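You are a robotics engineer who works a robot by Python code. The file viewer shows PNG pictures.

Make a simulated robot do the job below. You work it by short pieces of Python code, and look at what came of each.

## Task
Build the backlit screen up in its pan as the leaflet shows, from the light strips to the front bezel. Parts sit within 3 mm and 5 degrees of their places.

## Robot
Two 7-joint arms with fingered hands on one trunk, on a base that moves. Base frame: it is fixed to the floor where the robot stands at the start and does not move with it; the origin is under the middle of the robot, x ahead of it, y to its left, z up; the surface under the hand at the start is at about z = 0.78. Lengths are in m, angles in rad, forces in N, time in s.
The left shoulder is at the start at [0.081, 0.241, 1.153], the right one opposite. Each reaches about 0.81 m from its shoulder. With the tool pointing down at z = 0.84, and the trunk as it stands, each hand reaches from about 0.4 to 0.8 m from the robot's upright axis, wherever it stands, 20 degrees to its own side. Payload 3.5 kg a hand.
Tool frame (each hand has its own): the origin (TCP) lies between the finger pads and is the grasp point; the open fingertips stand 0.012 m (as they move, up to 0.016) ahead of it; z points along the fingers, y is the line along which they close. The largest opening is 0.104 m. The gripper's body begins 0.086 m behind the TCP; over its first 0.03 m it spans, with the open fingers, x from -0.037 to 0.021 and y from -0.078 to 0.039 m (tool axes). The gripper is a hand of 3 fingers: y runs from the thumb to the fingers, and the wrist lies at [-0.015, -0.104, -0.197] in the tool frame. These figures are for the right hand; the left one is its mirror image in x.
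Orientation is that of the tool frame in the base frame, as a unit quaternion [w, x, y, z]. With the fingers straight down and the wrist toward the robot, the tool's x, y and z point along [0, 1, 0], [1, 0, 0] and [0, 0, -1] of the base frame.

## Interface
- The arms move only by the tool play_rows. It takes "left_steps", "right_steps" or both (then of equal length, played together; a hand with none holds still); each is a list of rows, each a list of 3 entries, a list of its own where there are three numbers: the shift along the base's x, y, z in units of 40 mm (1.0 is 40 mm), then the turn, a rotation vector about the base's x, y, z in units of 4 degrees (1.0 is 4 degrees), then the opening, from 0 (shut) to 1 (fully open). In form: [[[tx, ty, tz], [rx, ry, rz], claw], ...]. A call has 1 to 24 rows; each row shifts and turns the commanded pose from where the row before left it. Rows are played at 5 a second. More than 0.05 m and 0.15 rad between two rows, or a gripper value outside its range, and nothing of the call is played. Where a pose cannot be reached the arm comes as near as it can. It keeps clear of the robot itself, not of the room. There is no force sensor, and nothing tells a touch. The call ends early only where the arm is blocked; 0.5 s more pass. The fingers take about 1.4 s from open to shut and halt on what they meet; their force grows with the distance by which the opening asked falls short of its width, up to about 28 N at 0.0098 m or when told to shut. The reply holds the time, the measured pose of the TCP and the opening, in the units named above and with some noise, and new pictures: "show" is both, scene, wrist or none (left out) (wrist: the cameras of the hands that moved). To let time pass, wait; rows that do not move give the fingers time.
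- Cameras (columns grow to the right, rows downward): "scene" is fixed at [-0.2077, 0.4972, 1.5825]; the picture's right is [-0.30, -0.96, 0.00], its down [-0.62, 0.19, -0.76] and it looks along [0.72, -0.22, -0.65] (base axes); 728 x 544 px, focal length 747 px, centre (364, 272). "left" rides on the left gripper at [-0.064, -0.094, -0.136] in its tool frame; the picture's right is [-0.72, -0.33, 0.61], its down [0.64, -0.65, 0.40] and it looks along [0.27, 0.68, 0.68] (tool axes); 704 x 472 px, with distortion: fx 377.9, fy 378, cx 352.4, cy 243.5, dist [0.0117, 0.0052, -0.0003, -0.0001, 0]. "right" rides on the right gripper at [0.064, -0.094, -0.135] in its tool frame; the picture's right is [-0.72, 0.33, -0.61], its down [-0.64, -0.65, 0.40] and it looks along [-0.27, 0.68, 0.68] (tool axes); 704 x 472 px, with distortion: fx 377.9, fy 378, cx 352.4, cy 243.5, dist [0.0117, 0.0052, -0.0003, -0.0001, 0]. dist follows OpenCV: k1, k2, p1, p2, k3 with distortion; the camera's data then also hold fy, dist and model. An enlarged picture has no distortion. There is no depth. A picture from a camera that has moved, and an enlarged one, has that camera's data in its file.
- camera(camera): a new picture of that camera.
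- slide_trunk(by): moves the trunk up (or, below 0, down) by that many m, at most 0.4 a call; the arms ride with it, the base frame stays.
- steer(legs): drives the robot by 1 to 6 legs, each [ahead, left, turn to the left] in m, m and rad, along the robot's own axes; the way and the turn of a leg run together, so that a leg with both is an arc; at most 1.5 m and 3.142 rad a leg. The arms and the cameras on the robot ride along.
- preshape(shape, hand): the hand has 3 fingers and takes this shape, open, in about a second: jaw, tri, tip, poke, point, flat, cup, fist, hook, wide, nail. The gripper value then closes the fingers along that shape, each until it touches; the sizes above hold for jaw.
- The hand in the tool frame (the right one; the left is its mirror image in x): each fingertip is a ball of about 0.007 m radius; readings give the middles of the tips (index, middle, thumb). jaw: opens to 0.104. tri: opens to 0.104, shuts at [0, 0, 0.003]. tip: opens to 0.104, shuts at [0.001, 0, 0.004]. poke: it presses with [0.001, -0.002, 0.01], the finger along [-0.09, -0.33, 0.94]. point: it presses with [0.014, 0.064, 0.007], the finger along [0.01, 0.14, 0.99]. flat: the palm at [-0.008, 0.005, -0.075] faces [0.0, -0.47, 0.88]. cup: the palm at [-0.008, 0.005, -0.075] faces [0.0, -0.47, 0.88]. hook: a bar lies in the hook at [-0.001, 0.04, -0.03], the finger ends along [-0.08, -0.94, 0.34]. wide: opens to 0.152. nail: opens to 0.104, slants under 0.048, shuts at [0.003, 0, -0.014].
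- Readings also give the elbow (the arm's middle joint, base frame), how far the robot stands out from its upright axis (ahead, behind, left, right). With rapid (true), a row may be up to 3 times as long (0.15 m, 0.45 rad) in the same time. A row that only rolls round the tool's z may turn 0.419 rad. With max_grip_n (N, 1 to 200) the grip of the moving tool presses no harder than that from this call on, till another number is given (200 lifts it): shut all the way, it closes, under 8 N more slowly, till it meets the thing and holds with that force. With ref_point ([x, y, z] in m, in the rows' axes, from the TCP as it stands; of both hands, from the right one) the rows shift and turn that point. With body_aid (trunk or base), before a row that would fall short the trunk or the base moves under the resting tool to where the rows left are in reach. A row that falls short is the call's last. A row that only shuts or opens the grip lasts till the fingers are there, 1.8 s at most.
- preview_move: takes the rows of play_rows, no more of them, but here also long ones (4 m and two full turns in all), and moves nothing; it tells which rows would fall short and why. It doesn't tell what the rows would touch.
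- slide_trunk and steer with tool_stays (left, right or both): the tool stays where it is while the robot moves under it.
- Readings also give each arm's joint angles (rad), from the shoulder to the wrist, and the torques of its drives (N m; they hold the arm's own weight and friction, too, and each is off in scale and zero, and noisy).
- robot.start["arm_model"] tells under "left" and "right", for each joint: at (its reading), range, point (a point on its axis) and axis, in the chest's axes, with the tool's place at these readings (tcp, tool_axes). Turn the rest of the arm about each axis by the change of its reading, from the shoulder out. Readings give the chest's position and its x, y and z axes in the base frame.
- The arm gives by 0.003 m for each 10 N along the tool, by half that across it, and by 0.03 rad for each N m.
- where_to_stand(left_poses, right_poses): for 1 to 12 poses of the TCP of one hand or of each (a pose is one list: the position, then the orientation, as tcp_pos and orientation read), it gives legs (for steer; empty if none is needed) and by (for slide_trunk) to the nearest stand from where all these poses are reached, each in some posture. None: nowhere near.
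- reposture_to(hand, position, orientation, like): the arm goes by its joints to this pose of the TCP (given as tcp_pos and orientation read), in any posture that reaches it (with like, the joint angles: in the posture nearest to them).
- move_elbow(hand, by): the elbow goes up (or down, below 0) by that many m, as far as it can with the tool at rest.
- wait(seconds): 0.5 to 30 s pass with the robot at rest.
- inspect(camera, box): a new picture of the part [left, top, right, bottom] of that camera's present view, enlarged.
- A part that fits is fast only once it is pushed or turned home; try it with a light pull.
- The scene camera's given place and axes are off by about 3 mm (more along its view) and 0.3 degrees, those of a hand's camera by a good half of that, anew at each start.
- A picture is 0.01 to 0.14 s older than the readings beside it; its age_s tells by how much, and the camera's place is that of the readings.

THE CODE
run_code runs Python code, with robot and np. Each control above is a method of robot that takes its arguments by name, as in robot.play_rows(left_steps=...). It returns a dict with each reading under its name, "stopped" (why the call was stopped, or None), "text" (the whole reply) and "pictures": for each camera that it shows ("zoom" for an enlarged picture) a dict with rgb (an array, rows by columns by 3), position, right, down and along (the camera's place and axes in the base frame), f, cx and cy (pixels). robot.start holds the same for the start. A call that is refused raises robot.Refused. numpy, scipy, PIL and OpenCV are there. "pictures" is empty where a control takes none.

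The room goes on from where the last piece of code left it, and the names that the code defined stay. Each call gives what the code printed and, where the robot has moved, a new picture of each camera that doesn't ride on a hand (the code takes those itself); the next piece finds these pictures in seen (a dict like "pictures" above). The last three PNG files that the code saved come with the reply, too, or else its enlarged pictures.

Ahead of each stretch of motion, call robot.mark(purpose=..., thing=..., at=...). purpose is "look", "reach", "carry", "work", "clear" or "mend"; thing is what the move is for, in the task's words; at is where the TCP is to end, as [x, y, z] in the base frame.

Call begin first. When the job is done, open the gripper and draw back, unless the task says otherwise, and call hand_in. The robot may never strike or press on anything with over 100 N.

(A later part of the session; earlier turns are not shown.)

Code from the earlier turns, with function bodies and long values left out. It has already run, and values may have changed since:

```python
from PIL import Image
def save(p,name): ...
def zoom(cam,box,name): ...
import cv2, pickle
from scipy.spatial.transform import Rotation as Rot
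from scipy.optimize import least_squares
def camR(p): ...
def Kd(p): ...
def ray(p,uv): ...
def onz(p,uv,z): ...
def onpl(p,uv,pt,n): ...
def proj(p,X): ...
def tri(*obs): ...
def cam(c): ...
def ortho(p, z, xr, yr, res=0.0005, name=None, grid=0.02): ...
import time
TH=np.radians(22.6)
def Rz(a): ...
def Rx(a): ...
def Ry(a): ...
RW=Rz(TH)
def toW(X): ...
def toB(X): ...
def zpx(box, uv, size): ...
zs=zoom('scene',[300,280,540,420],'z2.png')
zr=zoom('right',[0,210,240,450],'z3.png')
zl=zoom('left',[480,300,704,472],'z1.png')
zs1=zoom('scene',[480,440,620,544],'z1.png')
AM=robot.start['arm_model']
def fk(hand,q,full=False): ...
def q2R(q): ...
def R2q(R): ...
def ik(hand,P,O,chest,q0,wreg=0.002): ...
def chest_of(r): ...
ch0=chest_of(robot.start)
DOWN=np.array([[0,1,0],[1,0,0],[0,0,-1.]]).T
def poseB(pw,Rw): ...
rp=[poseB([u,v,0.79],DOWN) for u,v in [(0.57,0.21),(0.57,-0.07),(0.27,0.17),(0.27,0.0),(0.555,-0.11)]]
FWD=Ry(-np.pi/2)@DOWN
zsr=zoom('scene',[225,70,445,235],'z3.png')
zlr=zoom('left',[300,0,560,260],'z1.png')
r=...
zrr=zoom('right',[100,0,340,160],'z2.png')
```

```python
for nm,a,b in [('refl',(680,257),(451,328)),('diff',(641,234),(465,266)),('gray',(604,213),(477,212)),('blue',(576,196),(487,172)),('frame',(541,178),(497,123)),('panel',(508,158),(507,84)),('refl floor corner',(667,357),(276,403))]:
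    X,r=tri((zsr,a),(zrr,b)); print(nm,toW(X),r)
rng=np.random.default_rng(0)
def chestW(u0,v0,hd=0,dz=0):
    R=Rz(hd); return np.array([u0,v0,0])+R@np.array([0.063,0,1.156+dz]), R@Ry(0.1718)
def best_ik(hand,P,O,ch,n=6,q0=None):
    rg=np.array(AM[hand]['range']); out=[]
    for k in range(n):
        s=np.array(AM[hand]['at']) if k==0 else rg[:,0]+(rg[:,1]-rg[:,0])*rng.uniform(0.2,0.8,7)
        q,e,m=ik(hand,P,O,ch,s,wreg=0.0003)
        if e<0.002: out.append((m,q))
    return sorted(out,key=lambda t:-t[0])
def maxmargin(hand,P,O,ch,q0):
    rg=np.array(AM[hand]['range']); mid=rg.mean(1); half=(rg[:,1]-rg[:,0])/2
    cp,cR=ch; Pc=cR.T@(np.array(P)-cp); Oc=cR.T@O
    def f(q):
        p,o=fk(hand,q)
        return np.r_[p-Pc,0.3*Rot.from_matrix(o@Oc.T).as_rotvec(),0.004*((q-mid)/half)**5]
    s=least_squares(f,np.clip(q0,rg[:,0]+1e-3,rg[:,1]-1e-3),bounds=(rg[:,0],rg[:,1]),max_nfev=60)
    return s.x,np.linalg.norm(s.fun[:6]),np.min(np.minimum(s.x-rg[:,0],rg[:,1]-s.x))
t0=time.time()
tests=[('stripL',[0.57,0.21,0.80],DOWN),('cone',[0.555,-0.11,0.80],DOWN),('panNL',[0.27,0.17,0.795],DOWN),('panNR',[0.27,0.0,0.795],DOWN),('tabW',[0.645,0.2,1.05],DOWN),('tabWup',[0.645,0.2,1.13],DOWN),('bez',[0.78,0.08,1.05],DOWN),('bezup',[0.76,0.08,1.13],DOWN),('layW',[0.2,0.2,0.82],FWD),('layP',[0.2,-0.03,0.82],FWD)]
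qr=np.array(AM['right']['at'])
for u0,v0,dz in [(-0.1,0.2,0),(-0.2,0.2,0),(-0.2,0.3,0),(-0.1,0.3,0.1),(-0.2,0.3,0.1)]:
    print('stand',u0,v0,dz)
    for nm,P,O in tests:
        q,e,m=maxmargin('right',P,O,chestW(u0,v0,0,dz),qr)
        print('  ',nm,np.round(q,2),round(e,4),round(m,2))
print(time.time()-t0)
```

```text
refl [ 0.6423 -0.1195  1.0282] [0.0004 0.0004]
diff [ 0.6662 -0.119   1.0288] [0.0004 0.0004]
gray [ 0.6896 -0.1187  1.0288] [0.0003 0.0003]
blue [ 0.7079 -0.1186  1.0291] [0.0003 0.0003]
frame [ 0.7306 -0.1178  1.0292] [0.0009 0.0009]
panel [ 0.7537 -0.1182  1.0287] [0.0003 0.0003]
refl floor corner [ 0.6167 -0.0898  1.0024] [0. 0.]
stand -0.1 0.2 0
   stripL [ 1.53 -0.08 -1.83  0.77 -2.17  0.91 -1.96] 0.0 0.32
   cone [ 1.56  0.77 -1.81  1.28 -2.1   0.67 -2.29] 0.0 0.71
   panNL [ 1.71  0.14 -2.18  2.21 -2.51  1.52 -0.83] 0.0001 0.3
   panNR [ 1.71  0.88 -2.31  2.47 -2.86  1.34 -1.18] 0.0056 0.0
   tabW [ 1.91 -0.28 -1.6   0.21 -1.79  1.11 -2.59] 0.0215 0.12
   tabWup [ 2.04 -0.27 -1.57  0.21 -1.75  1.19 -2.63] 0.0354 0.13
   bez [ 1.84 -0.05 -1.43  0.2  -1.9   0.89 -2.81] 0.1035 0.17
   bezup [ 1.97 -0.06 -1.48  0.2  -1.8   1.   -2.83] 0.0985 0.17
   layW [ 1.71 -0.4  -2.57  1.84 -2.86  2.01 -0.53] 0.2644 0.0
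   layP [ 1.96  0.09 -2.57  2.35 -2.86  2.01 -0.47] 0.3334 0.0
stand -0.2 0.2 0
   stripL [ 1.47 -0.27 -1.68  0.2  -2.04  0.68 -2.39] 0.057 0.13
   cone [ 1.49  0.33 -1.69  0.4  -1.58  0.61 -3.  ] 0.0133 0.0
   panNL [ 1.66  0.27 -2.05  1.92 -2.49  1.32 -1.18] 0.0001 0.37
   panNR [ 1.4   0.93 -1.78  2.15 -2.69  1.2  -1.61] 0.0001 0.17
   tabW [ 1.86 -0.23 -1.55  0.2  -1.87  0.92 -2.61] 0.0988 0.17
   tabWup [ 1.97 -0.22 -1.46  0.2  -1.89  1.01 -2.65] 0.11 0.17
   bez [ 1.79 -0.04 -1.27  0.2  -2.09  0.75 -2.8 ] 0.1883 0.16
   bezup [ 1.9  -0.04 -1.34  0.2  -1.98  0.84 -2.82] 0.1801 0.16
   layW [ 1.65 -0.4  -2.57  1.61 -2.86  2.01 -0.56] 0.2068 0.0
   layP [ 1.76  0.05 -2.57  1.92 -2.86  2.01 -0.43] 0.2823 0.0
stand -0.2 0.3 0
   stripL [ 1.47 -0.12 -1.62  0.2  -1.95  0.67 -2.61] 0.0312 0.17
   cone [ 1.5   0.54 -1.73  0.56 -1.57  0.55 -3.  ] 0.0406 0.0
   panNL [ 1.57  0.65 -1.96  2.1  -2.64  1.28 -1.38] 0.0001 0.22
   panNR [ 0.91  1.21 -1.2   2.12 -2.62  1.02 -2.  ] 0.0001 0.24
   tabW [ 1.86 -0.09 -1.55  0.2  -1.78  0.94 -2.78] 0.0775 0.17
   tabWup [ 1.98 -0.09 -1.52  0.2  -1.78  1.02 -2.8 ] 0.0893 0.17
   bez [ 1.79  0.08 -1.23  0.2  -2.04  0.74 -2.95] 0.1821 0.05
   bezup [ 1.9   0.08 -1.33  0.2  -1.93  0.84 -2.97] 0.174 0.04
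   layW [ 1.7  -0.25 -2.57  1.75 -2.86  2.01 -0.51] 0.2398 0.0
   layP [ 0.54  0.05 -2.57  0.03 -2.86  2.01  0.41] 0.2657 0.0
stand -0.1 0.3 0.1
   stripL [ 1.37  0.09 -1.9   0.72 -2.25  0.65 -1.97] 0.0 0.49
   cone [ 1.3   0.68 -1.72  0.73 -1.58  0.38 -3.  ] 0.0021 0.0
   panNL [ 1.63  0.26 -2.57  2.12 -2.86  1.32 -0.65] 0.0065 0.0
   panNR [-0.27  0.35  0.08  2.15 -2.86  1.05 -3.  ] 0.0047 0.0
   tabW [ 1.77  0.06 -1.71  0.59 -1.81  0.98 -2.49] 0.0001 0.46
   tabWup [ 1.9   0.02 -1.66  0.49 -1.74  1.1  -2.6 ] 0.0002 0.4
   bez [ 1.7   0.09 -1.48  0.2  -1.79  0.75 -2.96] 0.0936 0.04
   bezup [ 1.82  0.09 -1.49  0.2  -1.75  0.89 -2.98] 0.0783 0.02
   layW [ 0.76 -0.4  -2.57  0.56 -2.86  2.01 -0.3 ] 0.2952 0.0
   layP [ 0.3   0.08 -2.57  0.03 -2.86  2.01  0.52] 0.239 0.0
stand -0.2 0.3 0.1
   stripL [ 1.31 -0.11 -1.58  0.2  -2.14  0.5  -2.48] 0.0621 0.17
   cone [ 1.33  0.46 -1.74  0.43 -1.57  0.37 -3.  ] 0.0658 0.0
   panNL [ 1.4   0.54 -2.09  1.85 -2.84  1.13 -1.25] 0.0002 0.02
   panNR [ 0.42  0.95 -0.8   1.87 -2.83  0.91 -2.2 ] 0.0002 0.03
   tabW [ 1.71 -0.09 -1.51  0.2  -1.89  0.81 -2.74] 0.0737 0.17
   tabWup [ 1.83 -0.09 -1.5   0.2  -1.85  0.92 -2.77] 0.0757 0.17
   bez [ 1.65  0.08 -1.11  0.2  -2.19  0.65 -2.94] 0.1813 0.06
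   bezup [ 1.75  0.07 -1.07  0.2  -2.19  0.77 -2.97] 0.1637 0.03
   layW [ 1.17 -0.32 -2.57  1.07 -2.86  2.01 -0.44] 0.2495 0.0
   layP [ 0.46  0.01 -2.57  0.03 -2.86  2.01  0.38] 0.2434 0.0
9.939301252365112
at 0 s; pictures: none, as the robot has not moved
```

```python
def skew(a): return np.array([[0,-a[2],a[1]],[a[2],0,-a[0]],[-a[1],a[0],0]])
_AMc={}
for h in AM:
    m=AM[h]; ax=np.array(m['axis']); ax/=np.linalg.norm(ax,axis=1)[:,None]
    u_,s_,vt_=np.linalg.svd(np.array(m['tool_axes']).T)
    _AMc[h]=dict(pt=np.array(m['point']),ax=ax,K=np.array([skew(a) for a in ax]),at=np.array(m['at']),tcp=np.array(m['tcp']),O=u_@vt_,rg=np.array(m['range']))
def fkb(h,Q):
    m=_AMc[h]; N=len(Q); R=np.tile(np.eye(3),(N,1,1)); t=np.zeros((N,3)); pts=np.zeros((N,7,3)); axs=np.zeros((N,7,3))
    D=Q-m['at']; S=np.sin(D); C=1-np.cos(D)
    for i in range(7):
        p=m['pt'][i]; K=m['K'][i]
        pts[:,i]=R@p+t; axs[:,i]=R@m['ax'][i]
        Ri=np.eye(3)+S[:,i,None,None]*K+C[:,i,None,None]*(K@K)
        t=t+np.einsum('nij,nj->ni',R,p-Ri@p); R=R@Ri
    return R@m['tcp']+t, R@m['O'], pts, axs
def ikb(h,Pc,Oc,Q,it=80,null=0.03):
    m=_AMc[h]; rg=m['rg']; mid=rg.mean(1); half=(rg[:,1]-rg[:,0])/2
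    Q=np.clip(np.array(Q,float),rg[:,0],rg[:,1])
    for k in range(it):
        P,O,pts,axs=fkb(h,Q)
        e=np.concatenate([Pc-P,0.3*Rot.from_matrix(Oc@O.transpose(0,2,1)).as_rotvec()],1)
        J=np.concatenate([np.cross(axs,P[:,None]-pts),0.3*axs],2).transpose(0,2,1)
        Ji=J.transpose(0,2,1)@np.linalg.inv(J@J.transpose(0,2,1)+(3e-4 if k<it-10 else 3e-5)*np.eye(6))
        dq=np.einsum('nij,nj->ni',Ji,e)
        if k<it-15 and null:
            x=(Q-mid)/half; g=-null*8*x**7/half
            dq+=g-np.einsum('nij,nj->ni',Ji@J,g)
        n=np.abs(dq).max(1,keepdims=True); dq*=np.minimum(1,0.35/np.maximum(n,1e-9))
        Q=np.clip(Q+dq,rg[:,0],rg[:,1])
    P,O,pts,axs=fkb(h,Q)
    e=np.linalg.norm(np.concatenate([Pc-P,0.3*Rot.from_matrix(Oc@O.transpose(0,2,1)).as_rotvec()],1),axis=1)
    return Q,e,np.minimum(Q-rg[:,0],rg[:,1]-Q).min(1),pts
def inchest(P,O,ch): return ch[1].T@(np.array(P)-ch[0]), ch[1].T@O
def score(h,tests,ch,q0):
    T=[inchest(P,O,ch) for _,P,O in tests]
    Q,e,mg,_=ikb(h,np.array([t[0] for t in T]),np.array([t[1] for t in T]),np.tile(q0,(len(T),1)))
    return Q,np.where(e<0.001,mg,-e*10)
ql=np.array(AM['left']['at'])
small=[('sLf',[0.57,0.21,0.80],DOWN),('sLfup',[0.55,0.21,0.86],DOWN),('sRf',[0.57,0.05,0.80],DOWN),('cone',[0.555,-0.11,0.80],DOWN),('panNL',[0.27,0.17,0.795],DOWN),('panNLup',[0.27,0.17,0.85],DOWN),('panNR',[0.27,0.0,0.795],DOWN),('panNRup',[0.27,0.0,0.85],DOWN)]
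t0=time.time()
res=[]
for dz in (-0.05,0,0.05,0.1):
  for u0 in (-0.1,-0.13,-0.16,-0.19):
    for v0 in (0.1,0.15,0.2,0.25,0.3):
        Q,s=score('right',small,chestW(u0,v0,0,dz),qr); res.append((s.min(),u0,v0,dz,np.round(s,2)))
res.sort(key=lambda t:-t[0])
for r_ in res[:12]: print(r_)
print(time.time()-t0)
```

```text
(np.float64(0.058445857683909086), -0.16, 0.25, -0.05, array([0.16, 0.44, 0.55, 0.13, 0.27, 0.21, 0.13, 0.06]))
(np.float64(0.026900166381041757), -0.13, 0.3, 0, array([0.55, 0.67, 0.63, 0.03, 0.1 , 0.08, 0.06, 0.05]))
(np.float64(0.014689602190264495), -0.13, 0.25, 0, array([0.38, 0.53, 0.75, 0.31, 0.21, 0.17, 0.02, 0.01]))
(np.float64(-0.036329212780702086), -0.13, 0.2, 0, array([-0.04,  0.35,  0.71,  0.53,  0.32,  0.28,  0.01,  0.01]))
(np.float64(-0.049534652137418006), -0.13, 0.3, -0.05, array([ 0.6 ,  0.7 ,  0.62,  0.09,  0.09,  0.02,  0.06, -0.05]))
(np.float64(-0.17197127377197152), -0.16, 0.25, 0, array([-0.17,  0.41,  0.51,  0.05,  0.23,  0.26,  0.09,  0.12]))
(np.float64(-0.19602149914426276), -0.1, 0.15, 0, array([ 0.03,  0.26,  0.61,  0.63,  0.4 ,  0.35,  0.01, -0.2 ]))
(np.float64(-0.2212732204261342), -0.1, 0.3, 0, array([ 0.61,  0.63,  0.68,  0.24,  0.06, -0.06, -0.12, -0.22]))
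(np.float64(-0.24161155554396452), -0.13, 0.2, -0.05, array([ 0.24,  0.38,  0.75,  0.51,  0.29,  0.23,  0.02, -0.24]))
(np.float64(-0.24969699455319264), -0.13, 0.25, -0.05, array([ 0.45,  0.55,  0.73,  0.33,  0.17,  0.11,  0.02, -0.25]))
(np.float64(-0.3035535881825351), -0.13, 0.15, -0.05, array([-0.3 ,  0.16,  0.63,  0.66,  0.43,  0.37,  0.06, -0.04]))
(np.float64(-0.30657049514501467), -0.16, 0.2, -0.05, array([-0.31,  0.23,  0.62,  0.35,  0.38,  0.32,  0.13,  0.06]))
7.748804569244385
at 0 s; pictures: none, as the robot has not moved
```

```python
smallR=[('sRf',[0.57,0.05,0.80],DOWN),('sRfup',[0.56,0.05,0.86],DOWN),('cone',[0.555,-0.11,0.80],DOWN),('panNR',[0.27,0.0,0.795],DOWN),('panNRup',[0.27,0.0,0.85],DOWN),('panNC',[0.27,0.082,0.85],DOWN),('coneL',[0.375,0.17,0.8],DOWN)]
smallL=[('sLf',[0.57,0.21,0.80],DOWN),('sLfup',[0.56,0.21,0.86],DOWN),('panNL',[0.27,0.17,0.795],DOWN),('panNLup',[0.27,0.17,0.85],DOWN)]
res=[]
for dz in (-0.05,0,0.05):
  for u0 in (-0.12,-0.14,-0.16,-0.18,-0.2):
    for v0 in (0.04,0.082,0.12):
        Q,s=score('right',smallR,chestW(u0,v0,0,dz),qr); Q2,s2=score('left',smallL,chestW(u0,v0,0,dz),ql); res.append((round(min(s.min(),s2.min()),2),u0,v0,dz,np.round(s,2),np.round(s2,2)))
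res.sort(key=lambda t:-t[0])
for r_ in res[:10]: print(r_)
def multi(h,P,O,ch,n=40):
    rg=_AMc[h]['rg']; Pc,Oc=inchest(P,O,ch)
    Q,e,mg,pts=ikb(h,Pc,Oc,rg[:,0]+(rg[:,1]-rg[:,0])*rng.uniform(0.1,0.9,(n,7)),it=120)
    out=[]
    for i in np.argsort(-mg):
        if e[i]<0.001 and all(np.abs(Q[i]-o[1]).max()>0.9 for o in out): out.append((round(mg[i],2),np.round(Q[i],2),np.round(ch[0]+ch[1]@pts[i,3],2)))
    return out
FLIP=Rz(np.pi)@DOWN; FLIPF=Ry(-np.pi/2)@FLIP
for u0 in (-0.1,-0.2,-0.35):
    ch=chestW(u0,0.082,0,0)
    for nm,P,O in [('lay',[0.2,0.2,0.82],FWD),('lay65',[0.2,0.2,0.82],Ry(-np.radians(65))@DOWN),('layflip',[0.2,0.2,0.82],FLIPF),('tab',[0.645,0.2,1.05],DOWN),('tabflip',[0.645,0.2,1.05],FLIP)]:
        print(u0,nm)
        for o in multi('left',P,O,ch): print('    ',o)
```

```text
(np.float64(-1.42), -0.12, 0.04, -0.05, array([0.3 , 0.38, 0.67, 0.24, 0.17, 0.39, 0.21]), array([-1.42, -0.83,  0.06, -0.07]))
(np.float64(-1.72), -0.14, 0.04, -0.05, array([0.08, 0.3 , 0.73, 0.29, 0.23, 0.43, 0.2 ]), array([-1.72, -1.15,  0.12,  0.02]))
(np.float64(-1.84), -0.12, 0.082, -0.05, array([0.46, 0.52, 0.69, 0.14, 0.07, 0.29, 0.34]), array([-1.84, -1.32,  0.13, -0.52]))
(np.float64(-1.89), -0.12, 0.04, 0, array([0.21, 0.35, 0.62, 0.3 , 0.23, 0.38, 0.19]), array([-1.89, -1.2 ,  0.16,  0.05]))
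(np.float64(-2.03), -0.16, 0.04, -0.05, array([-0.31, -0.02,  0.71,  0.35,  0.3 ,  0.45,  0.19]), array([-2.03, -1.48,  0.19,  0.03]))
(np.float64(-2.11), -0.14, 0.082, -0.05, array([0.37, 0.46, 0.75, 0.2 , 0.14, 0.34, 0.34]), array([-2.11, -1.6 ,  0.19, -0.44]))
(np.float64(-2.16), -0.14, 0.04, 0, array([-0.21,  0.25,  0.7 ,  0.3 ,  0.29,  0.41,  0.18]), array([-2.16, -1.49,  0.22,  0.11]))
(np.float64(-2.24), -0.12, 0.12, -0.05, array([0.58, 0.64, 0.72, 0.07, 0.  , 0.18, 0.46]), array([-2.24, -1.77, -1.57, -1.14]))
(np.float64(-2.26), -0.12, 0.082, 0, array([0.4 , 0.5 , 0.64, 0.2 , 0.13, 0.34, 0.32]), array([-2.26, -1.64,  0.22,  0.12]))
(np.float64(-2.3), -0.2, 0.04, -0.05, array([-0.81, -0.54,  0.23,  0.45,  0.43,  0.49,  0.14]), array([-2.3 , -2.18, -0.18,  0.02]))
-0.1 lay
     (np.float64(0.59), array([-0.35,  0.26, -0.7 ,  1.57,  0.45,  1.42, -0.68]), array([-0.15,  0.38,  0.88]))
     (np.float64(0.37), array([-0.06,  0.46, -1.17,  1.57, -2.33, -1.64,  2.16]), array([-0.07,  0.43,  0.88]))
-0.1 lay65
     (np.float64(0.5), array([-0.32,  0.53, -1.  ,  2.01, -2.07, -1.2 ,  1.93]), array([-0.13,  0.45,  0.91]))
     (np.float64(0.5), array([-0.65,  0.22, -0.57,  2.01,  0.62,  0.85, -0.85]), array([-0.22,  0.37,  0.93]))
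-0.1 layflip
     (np.float64(0.12), array([-0.36,  0.4 , -0.98,  2.39, -1.01, -1.24, -2.12]), array([-0.15,  0.42,  0.9 ]))
     (np.float64(0.12), array([-0.63,  0.18, -0.74,  2.39,  2.12,  0.93,  0.81]), array([-0.22,  0.36,  0.93]))
-0.1 tab
     (np.float64(0.46), array([ 1.91,  0.06, -1.57,  0.51,  1.35, -1.14,  0.5 ]), array([0.28, 0.31, 1.2 ]))
     (np.float64(0.36), array([ 1.94,  0.05, -1.68,  0.51, -1.69,  1.12, -2.64]), array([0.28, 0.31, 1.21]))
     (np.float64(0.31), array([ 1.68, -0.09, -0.41,  0.51,  0.25, -1.36,  0.28]), array([0.28, 0.28, 1.16]))
-0.1 tabflip
-0.2 lay
     (np.float64(0.57), array([ 0.07,  0.38, -1.  ,  1.49,  0.86,  1.44, -0.86]), array([-0.13,  0.41,  0.86]))
     (np.float64(0.49), array([ 0.15,  0.42, -1.13,  1.49, -2.18, -1.51,  2.23]), array([-0.11,  0.42,  0.87]))
-0.2 lay65
     (np.float64(0.56), array([-0.12,  0.45, -0.88,  1.95, -1.88, -1.01,  1.89]), array([-0.18,  0.43,  0.88]))
     (np.float64(0.56), array([-0.1 ,  0.47, -0.9 ,  1.95,  1.29,  1.03, -1.26]), array([-0.18,  0.44,  0.88]))
-0.2 layflip
     (np.float64(0.22), array([-0.04,  0.35, -0.87,  2.29, -0.67, -1.31, -2.23]), array([-0.16,  0.4 ,  0.86]))
     (np.float64(0.22), array([ 0.86,  0.57, -1.78,  2.29, -0.35, -1.77, -1.46]), array([0.05, 0.46, 0.94]))
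     (np.float64(0.22), array([-0.17,  0.23, -0.74,  2.29,  2.45,  1.2 ,  0.77]), array([-0.2 ,  0.37,  0.86]))
-0.2 tab
-0.2 tabflip
-0.35 lay
     (np.float64(0.62), array([ 0.41,  0.22, -0.92,  1.1 ,  0.95,  1.31, -0.66]), array([-0.18,  0.37,  0.87]))
     (np.float64(0.58), array([ 0.52,  0.28, -1.17,  1.1 , -1.97, -1.43,  2.41]), array([-0.15,  0.38,  0.88]))
-0.35 lay65
     (np.float64(0.86), array([ 0.48,  0.48, -1.13,  1.65, -1.43, -1.1 ,  1.91]), array([-0.17,  0.44,  0.89]))
     (np.float64(0.79), array([ 0.32,  0.39, -0.91,  1.65,  1.56,  0.93, -1.24]), array([-0.21,  0.42,  0.87]))
     (np.float64(0.31), array([ 0.01, -0.09, -0.26,  1.65,  0.63,  0.37, -0.78]), array([-0.29,  0.29,  0.85]))
-0.35 layflip
     (np.float64(0.59), array([ 0.46,  0.34, -0.87,  1.92, -0.3 , -1.27, -2.17]), array([-0.17,  0.4 ,  0.88]))
     (np.float64(0.13), array([ 0.21,  0.05, -0.52,  1.92,  2.74,  1.13,  0.56]), array([-0.23,  0.32,  0.85]))
-0.35 tab
-0.35 tabflip
at 0 s; pictures: none, as the robot has not moved
```

```python
qB=np.array([1.5,0.5,-1.7,1.4,0.9,-1.0,1.2])
res=[]
for dz in (-0.05,0,0.05):
  for u0 in (-0.12,-0.14,-0.16,-0.18):
    for v0 in (0.0,0.04,0.082):
        Q,s=score('right',smallR,chestW(u0,v0,0,dz),qr); Q2,s2=score('left',smallL,chestW(u0,v0,0,dz),qB); res.append((round(min(s.min(),s2.min()),2),u0,v0,dz,np.round(s,2),np.round(s2,2)))
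res.sort(key=lambda t:-t[0])
for r_ in res[:10]: print(r_)
ch=chestW(-0.13,0.04,0,0)
print(score('right',smallR,ch,qr)); print(score('left',smallL,ch,qB))
for nm,P,O in smallR[:1]+smallR[3:4]:
    print(nm,multi('right',P,O,ch))
```

```text
(np.float64(0.18), -0.14, 0.082, 0, array([0.27, 0.43, 0.72, 0.21, 0.19, 0.39, 0.32]), array([0.62, 0.72, 0.28, 0.18]))
(np.float64(0.12), -0.14, 0.082, -0.05, array([0.37, 0.46, 0.75, 0.2 , 0.14, 0.34, 0.34]), array([0.68, 0.74, 0.19, 0.12]))
(np.float64(0.12), -0.12, 0.082, 0, array([0.4 , 0.5 , 0.64, 0.2 , 0.13, 0.34, 0.32]), array([0.7 , 0.78, 0.22, 0.12]))
(np.float64(0.08), -0.12, 0.082, 0.05, array([0.29, 0.45, 0.6 , 0.08, 0.22, 0.4 , 0.29]), array([0.63, 0.75, 0.35, 0.21]))
(np.float64(0.06), -0.12, 0.082, -0.05, array([0.46, 0.52, 0.69, 0.14, 0.07, 0.29, 0.34]), array([0.75, 0.8 , 0.13, 0.06]))
(np.float64(0.05), -0.14, 0.04, -0.05, array([0.08, 0.3 , 0.73, 0.29, 0.23, 0.43, 0.2 ]), array([0.78, 0.85, 0.12, 0.05]))
(np.float64(0.05), -0.12, 0.04, 0, array([0.21, 0.35, 0.62, 0.3 , 0.23, 0.38, 0.19]), array([0.81, 0.89, 0.16, 0.05]))
(np.float64(-0.05), -0.16, 0.082, -0.05, array([-0.05,  0.36,  0.66,  0.26,  0.2 ,  0.4 ,  0.33]), array([0.58, 0.67, 0.25, 0.19]))
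(np.float64(-0.07), -0.12, 0.04, -0.05, array([0.3 , 0.38, 0.67, 0.24, 0.17, 0.39, 0.21]), array([ 0.85,  0.91,  0.06, -0.07]))
(np.float64(-0.12), -0.12, 0.04, 0.05, array([-0.12,  0.3 ,  0.59,  0.18,  0.32,  0.38,  0.16]), array([0.74, 0.85, 0.28, 0.14]))
(array([[ 1.4667, -0.2882, -1.7262,  0.2636, -2.0459,  0.792 , -2.3177],
       [ 1.6161, -0.0922, -1.735 ,  0.7164, -2.0961,  0.9772, -2.1024],
       [ 1.5352,  0.366 , -1.7612,  1.0812, -2.2055,  0.8307, -2.0905],
       [ 1.6494,  0.2634, -2.1016,  2.1601, -2.5591,  1.4955, -0.9959],
       [ 1.8006,  0.277 , -2.0346,  2.2554, -2.3973,  1.5147, -0.9984],
       [ 1.809 , -0.0044, -1.9912,  2.0201, -2.268 ,  1.5029, -0.9653],
       [ 1.5264, -0.2161, -1.867 ,  1.2681, -2.3763,  1.3141, -1.4156]]), array([-0.0363,  0.3092,  0.6568,  0.3033,  0.2579,  0.397 ,  0.1854]))
(array([[ 1.4416,  0.3673, -1.5554,  0.9818,  0.8942, -0.8559,  0.8684],
       [ 1.546 ,  0.4543, -1.5533,  1.1748,  0.9338, -0.9885,  0.9104],
       [ 1.2662,  0.7333, -1.7504,  2.3281,  0.3248, -1.5432,  1.702 ],
       [ 1.5025,  0.7309, -1.7955,  2.4335,  0.5254, -1.5894,  1.7745]]), array([0.7687, 0.8557, 0.1851, 0.0798]))
sRf []
panNR [(np.float64(0.35), array([ 1.48,  0.34, -1.94,  2.16,  0.5 , -1.6 ,  1.98]), array([ 0.23, -0.28,  1.07])), (np.float64(0.33), array([ 0.2 , -0.02, -0.72,  2.16, -0.41, -1.67,  0.57]), array([-0.02, -0.18,  0.85])), (np.float64(0.31), array([ 1.66,  0.26, -2.11,  2.16, -2.55,  1.49, -0.98]), array([ 0.25, -0.25,  1.11])), (np.float64(0.15), array([ 0.18, -0.05, -0.7 ,  2.16,  2.72,  1.66, -2.61]), array([-0.02, -0.17,  0.85]))]
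at 0 s; pictures: none, as the robot has not moved
```

```python
ST={'last':robot.start}
def upd(r):
    ST['last']=r
    if r.get('stopped'): print('STOPPED:',r['stopped'])
    return r
def pose(h,r=None):
    r=r or ST['last']; return toW(r[h+'_tcp_pos']), RW.T@q2R(r[h+'_orientation'])
def basepose(r=None):
    r=r or ST['last']; x,y,hd=r['robot x, y, heading']; w=toW([x,y,0]); return w[0],w[1],hd-TH
def leg_to(u,v,hd):
    u0,v0,h0=basepose(); d=Rz(h0).T@np.array([u-u0,v-v0,0]); t=hd-h0
    if abs(t)<1e-4: return [float(d[0]),float(d[1]),float(t)]
    V=np.array([[np.sin(t),-(1-np.cos(t))],[1-np.cos(t),np.sin(t)]])/t
    a=np.linalg.solve(V,d[:2]); return [float(a[0]),float(a[1]),float(t)]
def mark(purpose,thing,pw): robot.mark(purpose=purpose,thing=thing,at=[float(x) for x in toB(pw)])
def status(r=None):
    r=r or ST['last']
    print('t',r['time'],'base',np.round(basepose(r),4),'chest',r['chest position'])
    for h in ('left','right'):
        p,O=pose(h,r); print(h,p,'rot vs DOWN deg',np.round(np.degrees(Rot.from_matrix(O@DOWN.T).as_rotvec()),2),'w',r[h+'_grip_width'],'q',r[h+'_joint angles'])
leg=leg_to(-0.135,0.095,0); print(leg)
mark('reach','light strips',[0.365,0.126,1.094])
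r=upd(robot.steer(legs=[leg])); status(); print(r['stands out'])
L1=cam('left');R1=cam('right'); save(L1,'l.png'); save(R1,'r.png')
```

```text
[-0.1508578067888727, 0.06738541985453039, 0.3924444109507185]
t 1.9 base [-0.1318  0.0986 -0.0034] chest [-0.102, 0.0594, 1.1572]
left [0.1884 0.5699 1.1263] rot vs DOWN deg [ 0.    0.   -0.17] w 0.1037 q [0.094, 1.243, 1.121, 2.135, 1.553, -2.011, 0.293]
right [0.3661 0.1259 1.0944] rot vs DOWN deg [ 0.    0.   -0.17] w 0.1036 q [1.897, 0.124, -1.279, 1.689, -2.044, 1.824, -1.71]
[0.576, 0.24, 0.597, 0.308]
at 2 s; pictures: scene, l.png, r.png
```

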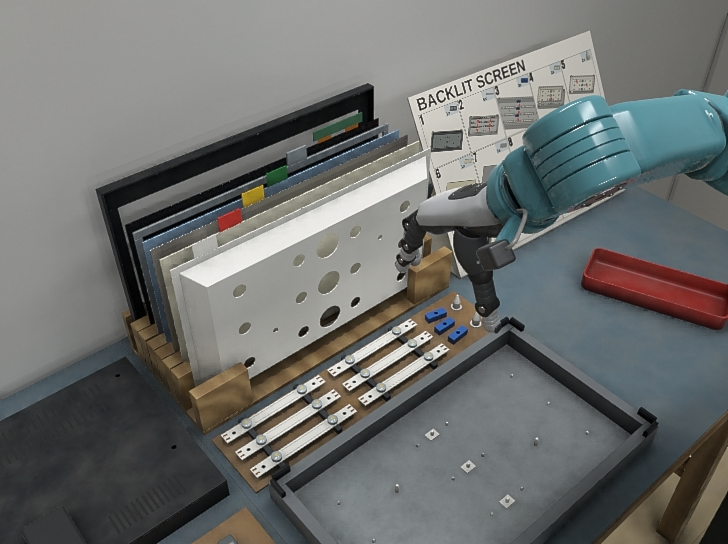

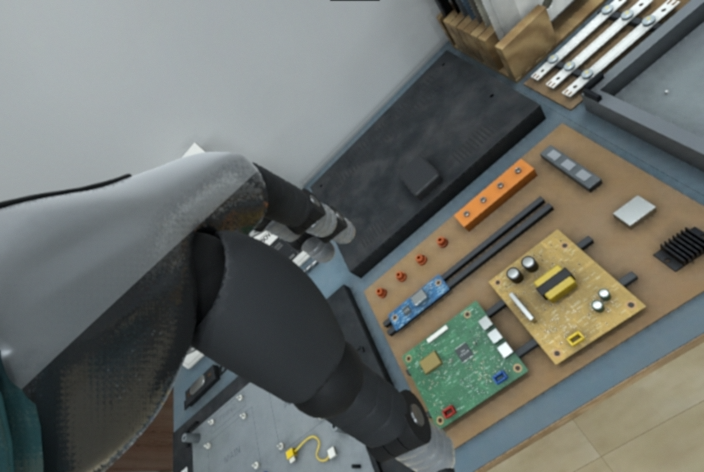

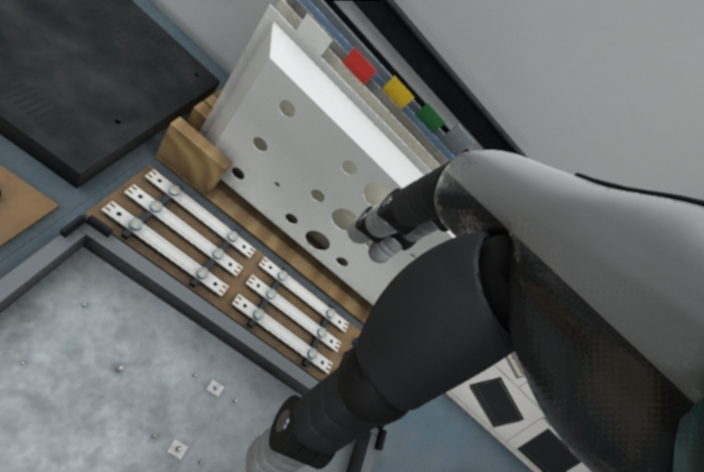

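```python
p=zoom('scene',[492,70,552,135],'z1.png')
p=zoom('scene',[528,55,608,115],'z2.png')
p=zoom('scene',[380,410,560,544],'z3.png')
```

```text
at 2 s; pictures: z1.png, z2.png, z3.png
```

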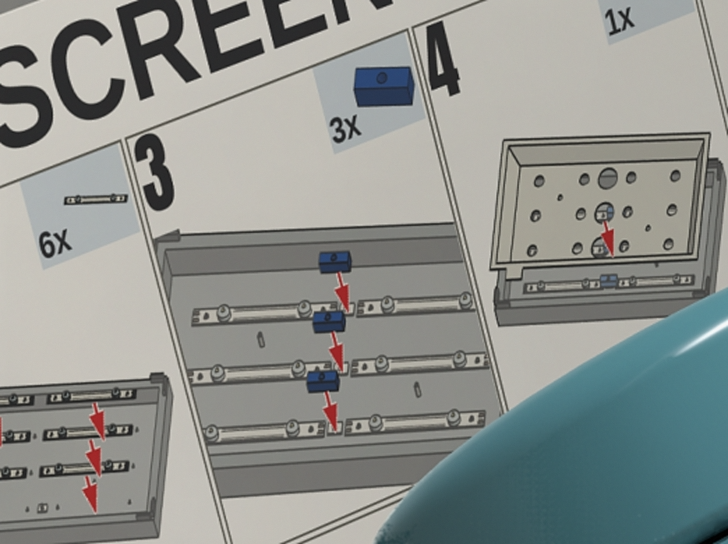

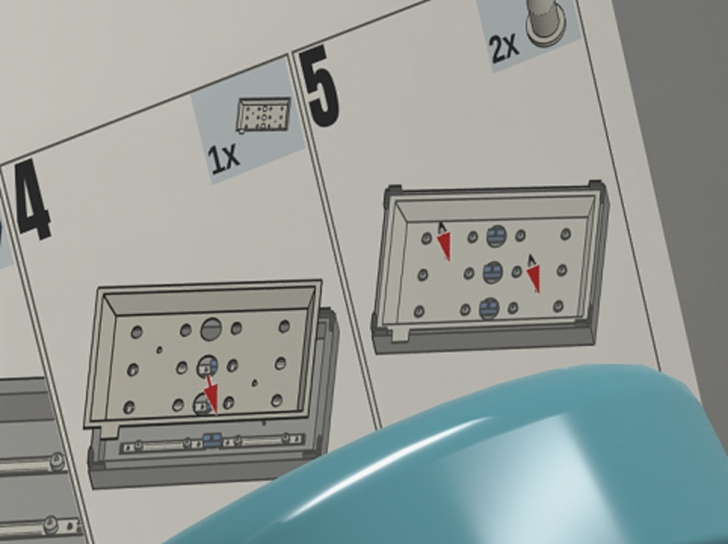

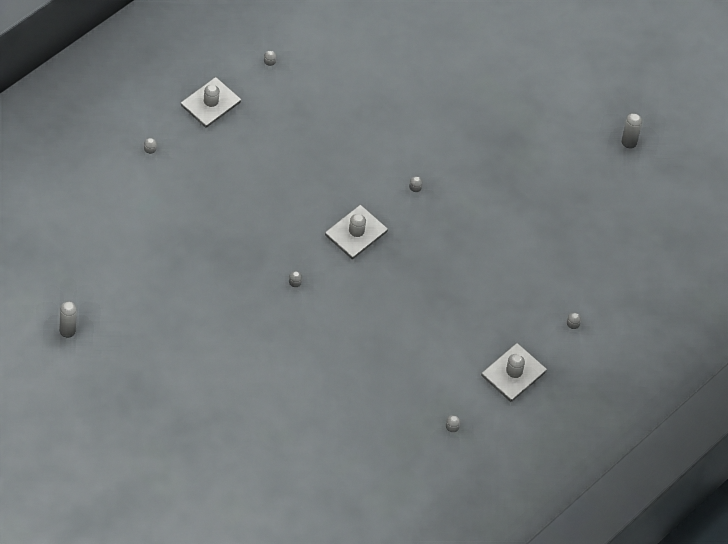

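```python
p=zoom('scene',[570,380,728,500],'z1.png')
p=zoom('scene',[210,410,370,530],'z2.png')
p=zoom('scene',[80,170,300,440],'z3.png')
```

```text
at 2 s; pictures: z1.png, z2.png, z3.png
```

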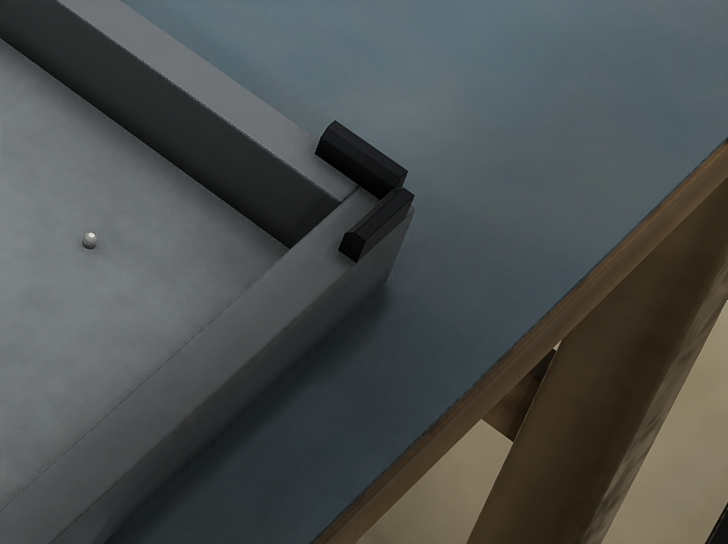

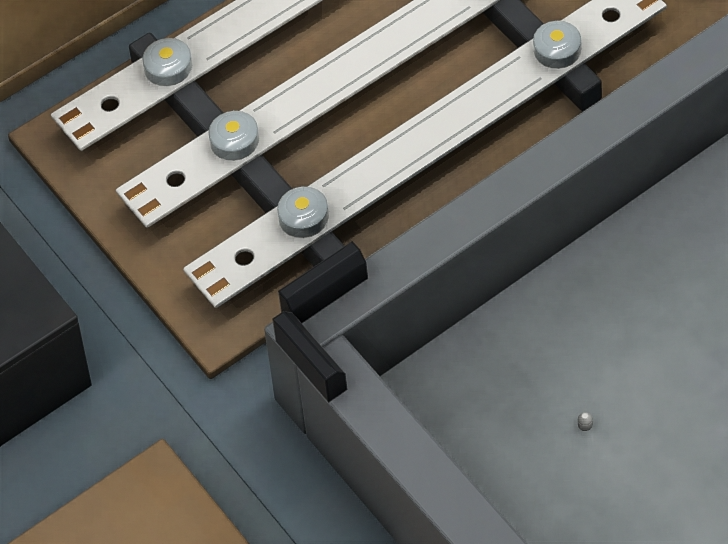

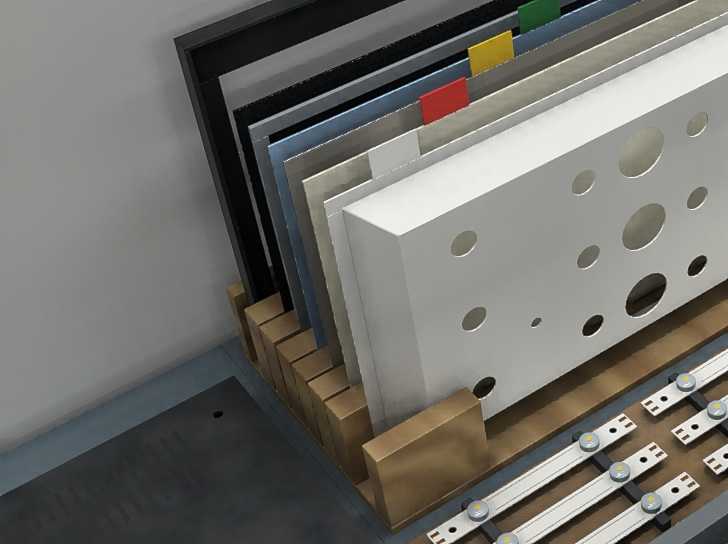

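```python
def hires(c,box=None,s=5):
    base=cam(c); H,Wd=base['rgb'].shape[:2]
    if box is None: box=[0,0,Wd,H]
    tw,th=Wd/s,H/s
    nx=int(np.ceil((box[2]-box[0])/(tw*0.9))); ny=int(np.ceil((box[3]-box[1])/(th*0.9)))
    xs=np.linspace(box[0],max(box[0],box[2]-tw),nx); ys=np.linspace(box[1],max(box[1],box[3]-th),ny)
    f=base['f']*s; cx=(base['cx']-box[0])*s; cy=(base['cy']-box[1])*s
    OW,OH=int((box[2]-box[0])*s),int((box[3]-box[1])*s)
    acc=np.zeros((OH,OW,3),np.float32); ws=np.zeros((OH,OW),np.float32); P=[];Rs=[]
    for x in xs:
        for y in ys:
            x0=min(x,Wd-tw); y0=min(y,H-th)
            p=robot.inspect(camera=c,box=[int(x0),int(y0),int(min(Wd,round(int(x0)+tw))),int(min(H,round(int(y0)+th)))])['pictures']['zoom']
            k=f/p['f']; M=np.array([[k,0,cx-k*p['cx']],[0,k,cy-k*p['cy']]])
            im=np.asarray(p['rgb']).astype(np.float32); h_,w_=im.shape[:2]
            w=np.minimum(np.minimum(np.arange(w_)+1,w_-np.arange(w_))[None,:],np.minimum(np.arange(h_)+1,h_-np.arange(h_))[:,None]).astype(np.float32)
            w=np.maximum(w-2,0)
            wi=cv2.warpAffine(w,M,(OW,OH)); acc+=cv2.warpAffine(im,M,(OW,OH),flags=cv2.INTER_CUBIC,borderMode=cv2.BORDER_REPLICATE)*wi[...,None]; ws+=wi
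            P.append(p['position']); Rs.append([p['right'],p['down'],p['along']])
    rgb=np.clip(acc/np.maximum(ws,1e-6)[...,None],0,255).astype(np.uint8)
    Rm=np.mean(Rs,0)
    return dict(rgb=rgb,position=np.mean(P,0),right=Rm[0],down=Rm[1],along=Rm[2],f=f,cx=cx,cy=cy,cam=c,spread=(np.std(P,0),np.std(Rs,0).max()))
def orthoW(p,z,ur,vr,res=0.0005,name=None,grid=0.02,pts=None):
    us=np.arange(ur[1],ur[0],-res); vs=np.arange(vr[1],vr[0],-res)
    U,V=np.meshgrid(us,vs,indexing='ij')
    P=toB(np.stack([U.ravel(),V.ravel(),np.full(U.size,z)],1))
    uv=fproj(p,P).reshape(len(us),len(vs),2).astype(np.float32)
    im=cv2.remap(np.ascontiguousarray(np.asarray(p['rgb']).astype(np.uint8)),uv[...,0],uv[...,1],cv2.INTER_CUBIC)
    if grid:
        for x in np.arange(np.ceil(ur[0]/grid)*grid,ur[1],grid):
            r=int(round((ur[1]-x)/res)); cv2.line(im,(0,r),(8,r),(255,255,0),1); cv2.putText(im,'%.3f'%x,(10,r+4),0,0.35,(255,255,0),1)
        for y in np.arange(np.ceil(vr[0]/grid)*grid,vr[1],grid):
            c=int(round((vr[1]-y)/res)); cv2.line(im,(c,0),(c,8),(255,255,0),1); cv2.putText(im,'%.3f'%y,(c-16,20),0,0.33,(255,255,0),1)
    if pts is not None:
        for q in pts: cv2.drawMarker(im,(int(round((vr[1]-q[1])/res)),int(round((ur[1]-q[0])/res))),(255,0,0),cv2.MARKER_CROSS,9,1)
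    if name: Image.fromarray(im).save(name)
    return im
def fproj(p,X):
    if 'dist' in p and p['dist'] is not None: return proj(p,X)
    Xc=(np.asarray(X,float)-np.array(p['position']))@camR(p).T
    return np.stack([p['f']*Xc[...,0]/Xc[...,2]+p['cx'],p['f']*Xc[...,1]/Xc[...,2]+p['cy']],-1)
def pW(p,Xw): return fproj(p,toB(Xw))
t0=time.time()
SH=hires('scene',[200,270,690,544],5); print(time.time()-t0,SH['rgb'].shape)
RH1=hires('right',[0,140,400,472],4); print(time.time()-t0,RH1['spread'])
orthoW(SH,0.785,(0.15,0.60),(-0.15,0.32),0.0005,'o1.png',0.05)
orthoW(RH1,0.785,(0.15,0.60),(-0.15,0.32),0.0005,'o2.png',0.05)
print(robot.wait.__doc__ if hasattr(robot,'wait') else '')
```

```text
22.72879147529602 (1370, 2450, 3)
44.49957633018494 (array([0., 0., 0.]), np.float64(2.220446049250313e-16))
None
at 2 s; pictures: o1.png, o2.png
```

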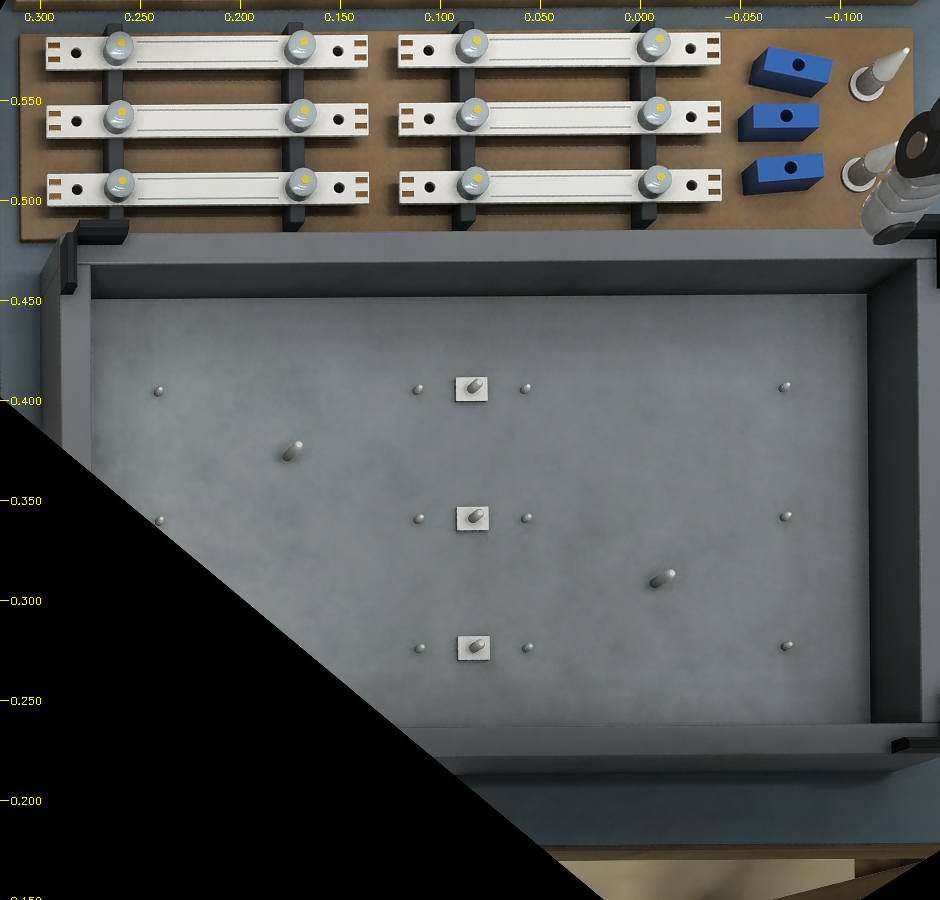

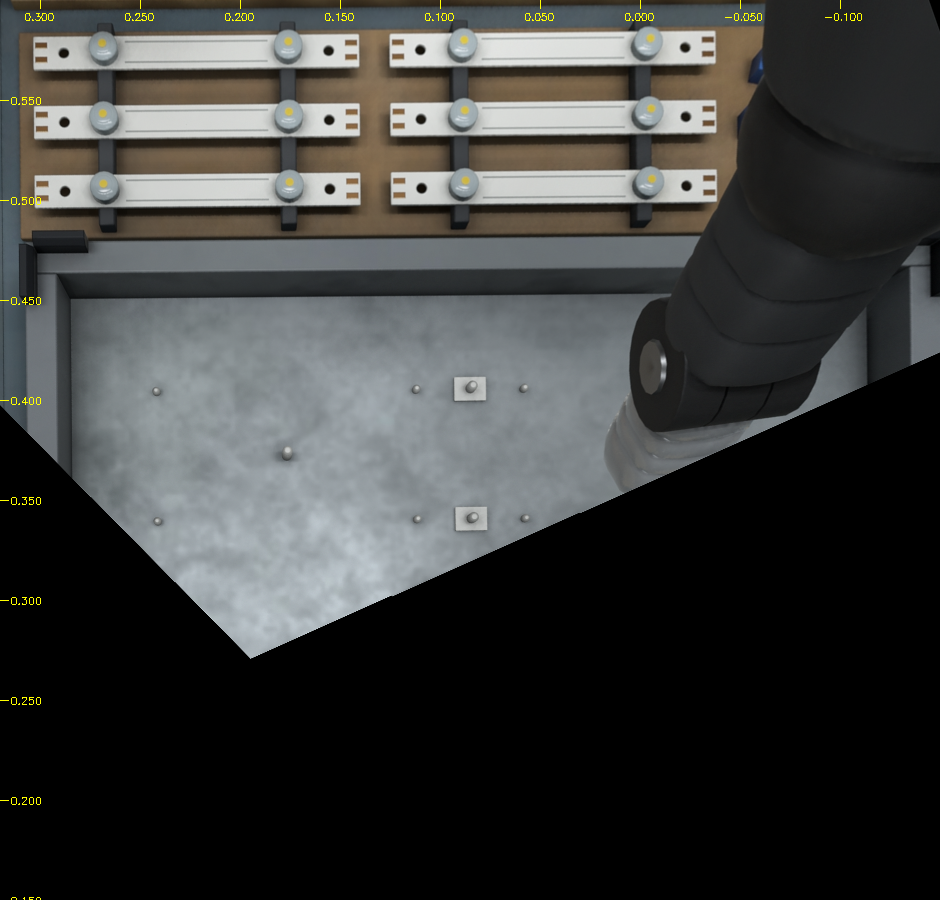

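```python
p=zoom('scene',[380,170,560,340],'z1.png')
p=zoom('scene',[410,410,510,490],'z2.png')
p=zoom('scene',[385,285,495,375],'z3.png')
```

```text
at 2 s; pictures: z1.png, z2.png, z3.png
```

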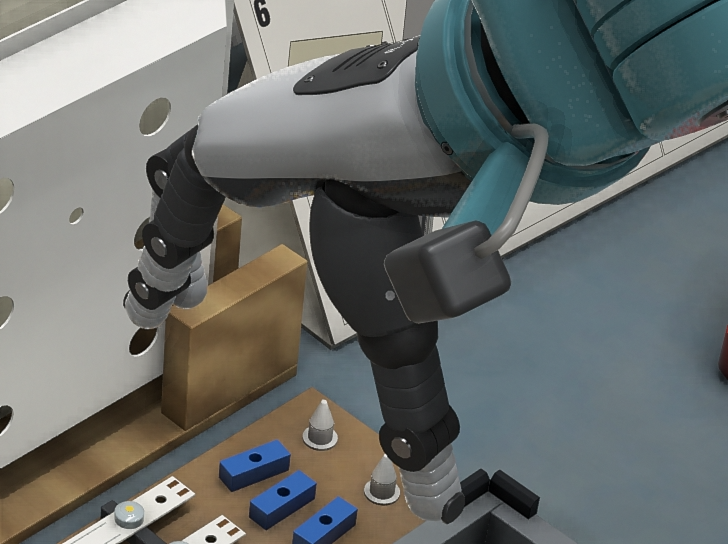

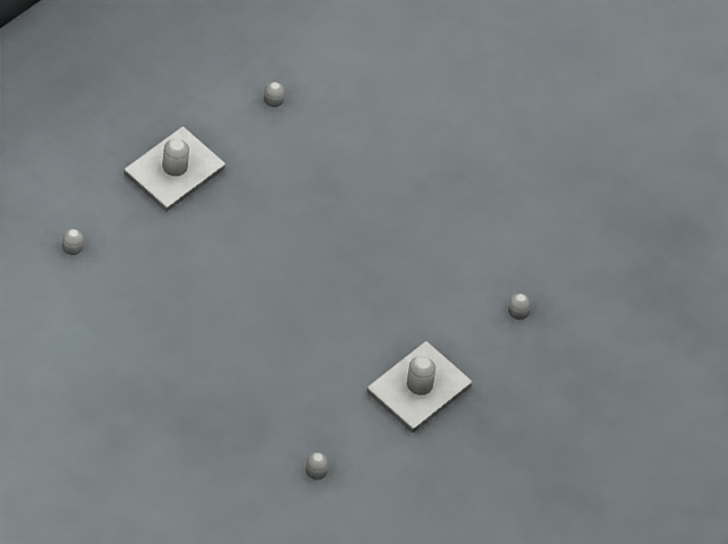

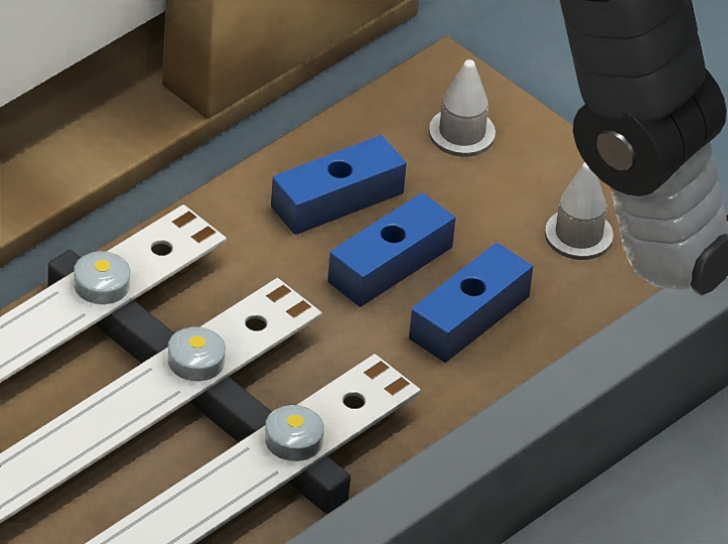

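```python
TH=np.radians(23.06); RW=Rz(TH)
def patch(p,c,half=0.006,res=0.0001,halfv=None):
    halfv=halfv or half
    return orthoW(p,c[2],(c[0]-half,c[0]+half),(c[1]-halfv,c[1]+halfv),res,grid=0)
def blob(p,c,half=0.006,kind='dark',res=0.0001,frac=0.5,amin=0):
    im=patch(p,c,half,res).astype(np.float32)
    if kind=='dark': g=-im.mean(2)
    elif kind=='bright': g=im.mean(2)
    elif kind=='yellow': g=(im[...,0]+im[...,1])/2-im[...,2]
    elif kind=='darkblue': g=-im[...,2]
    g=cv2.GaussianBlur(g,(0,0),1.5)
    lo=np.median(g); hi=np.percentile(g,99.5)
    m=(g>lo+frac*(hi-lo)).astype(np.uint8)
    n,lab,st,cen=cv2.connectedComponentsWithStats(m)
    best=None
    for i in range(1,n):
        x,y,w,h,a=st[i]
        if x==0 or y==0 or x+w>=m.shape[1] or y+h>=m.shape[0] or a<amin: continue
        if best is None or a>st[best][4]: best=i
    if best is None: return None
    cnt=max(cv2.findContours((lab==best).astype(np.uint8),cv2.RETR_EXTERNAL,cv2.CHAIN_APPROX_NONE)[0],key=len)
    hull=cv2.convexHull(cnt); M=cv2.moments(hull)
    if M['m00']<=0: return None
    cx,cy=M['m10']/M['m00'],M['m01']/M['m00']
    X=np.array([c[0]+half-cy*res,c[1]+half-cx*res,c[2]])
    return X,2*np.sqrt(M['m00']/np.pi)*res
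orthoW(SH,0.7955,(0.47,0.64),(-0.15,0.32),0.0004,'o1.png',0.02)
orthoW(RH1,0.7955,(0.47,0.64),(-0.15,0.32),0.0004,'o2.png',0.02)
for i,u in enumerate((0.5025,0.5365,0.5705)):
    for j,v in enumerate((0.283,0.153,0.107,-0.023)):
        a=blob(SH,[u,v,0.7955],0.008); b=blob(RH1,[u,v,0.7955],0.008)
        print(i,j,a,b, toW(tri((SH,pW(SH,a[0])),(RH1,pW(RH1,b[0])))[0]) if a and b else None)
```

```text
0 0 (array([0.501 , 0.281 , 0.7955]), np.float64(0.005144344850155398)) (array([0.5013, 0.2814, 0.7955]), np.float64(0.004948171020211122)) [0.5008 0.2812 0.7961]
0 1 (array([0.5009, 0.1518, 0.7955]), np.float64(0.005146819282645842)) (array([0.5014, 0.1521, 0.7955]), np.float64(0.0049808706597506275)) [0.5007 0.1522 0.7963]
0 2 (array([0.5008, 0.107 , 0.7955]), np.float64(0.005097102403358303)) (array([0.5014, 0.1073, 0.7955]), np.float64(0.004918490759365935)) [0.5008 0.1074 0.7962]
0 3 (array([ 0.5007, -0.0222,  0.7955]), np.float64(0.005096477873256915)) (array([ 0.5016, -0.0219,  0.7955]), np.float64(0.004844151608844324)) [ 0.501  -0.0219  0.7958]
1 0 (array([0.5347, 0.281 , 0.7955]), np.float64(0.005055717937203221)) (array([0.5351, 0.2814, 0.7955]), np.float64(0.00488015836672041)) [0.5344 0.2812 0.7962]
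1 1 (array([0.5346, 0.1518, 0.7955]), np.float64(0.005022871845759879)) (array([0.5351, 0.1522, 0.7955]), np.float64(0.0048171351136124824)) [0.5343 0.1522 0.7963]
1 2 (array([0.5345, 0.1071, 0.7955]), np.float64(0.005052568937871112)) (array([0.5351, 0.1074, 0.7955]), np.float64(0.0048171351136124824)) [0.5342 0.1075 0.7964]
1 3 (array([ 0.5344, -0.0222,  0.7955]), np.float64(0.005050678595868974)) (array([ 0.5353, -0.0219,  0.7955]), np.float64(0.004770655810487803)) [ 0.5341 -0.0214  0.7967]
2 0 (array([0.5684, 0.281 , 0.7955]), np.float64(0.004959736686990888)) (array([0.5688, 0.2815, 0.7955]), np.float64(0.004766650781817248)) [0.568  0.2813 0.7964]
2 1 (array([0.5683, 0.1518, 0.7955]), np.float64(0.005005732138297854)) (array([0.5689, 0.1522, 0.7955]), np.float64(0.00479926071017809)) [0.5679 0.1523 0.7965]
2 2 (array([0.5682, 0.1071, 0.7955]), np.float64(0.005027939056981167)) (array([0.5689, 0.1074, 0.7955]), np.float64(0.004753945931439391)) [0.5677 0.1077 0.7968]
2 3 (array([ 0.5681, -0.0222,  0.7955]), np.float64(0.004996821737090142)) (array([ 0.5691, -0.0218,  0.7955]), np.float64(0.004683113404356463)) [ 0.5671 -0.0207  0.7977]
at 2 s; pictures: o1.png, o2.png
```

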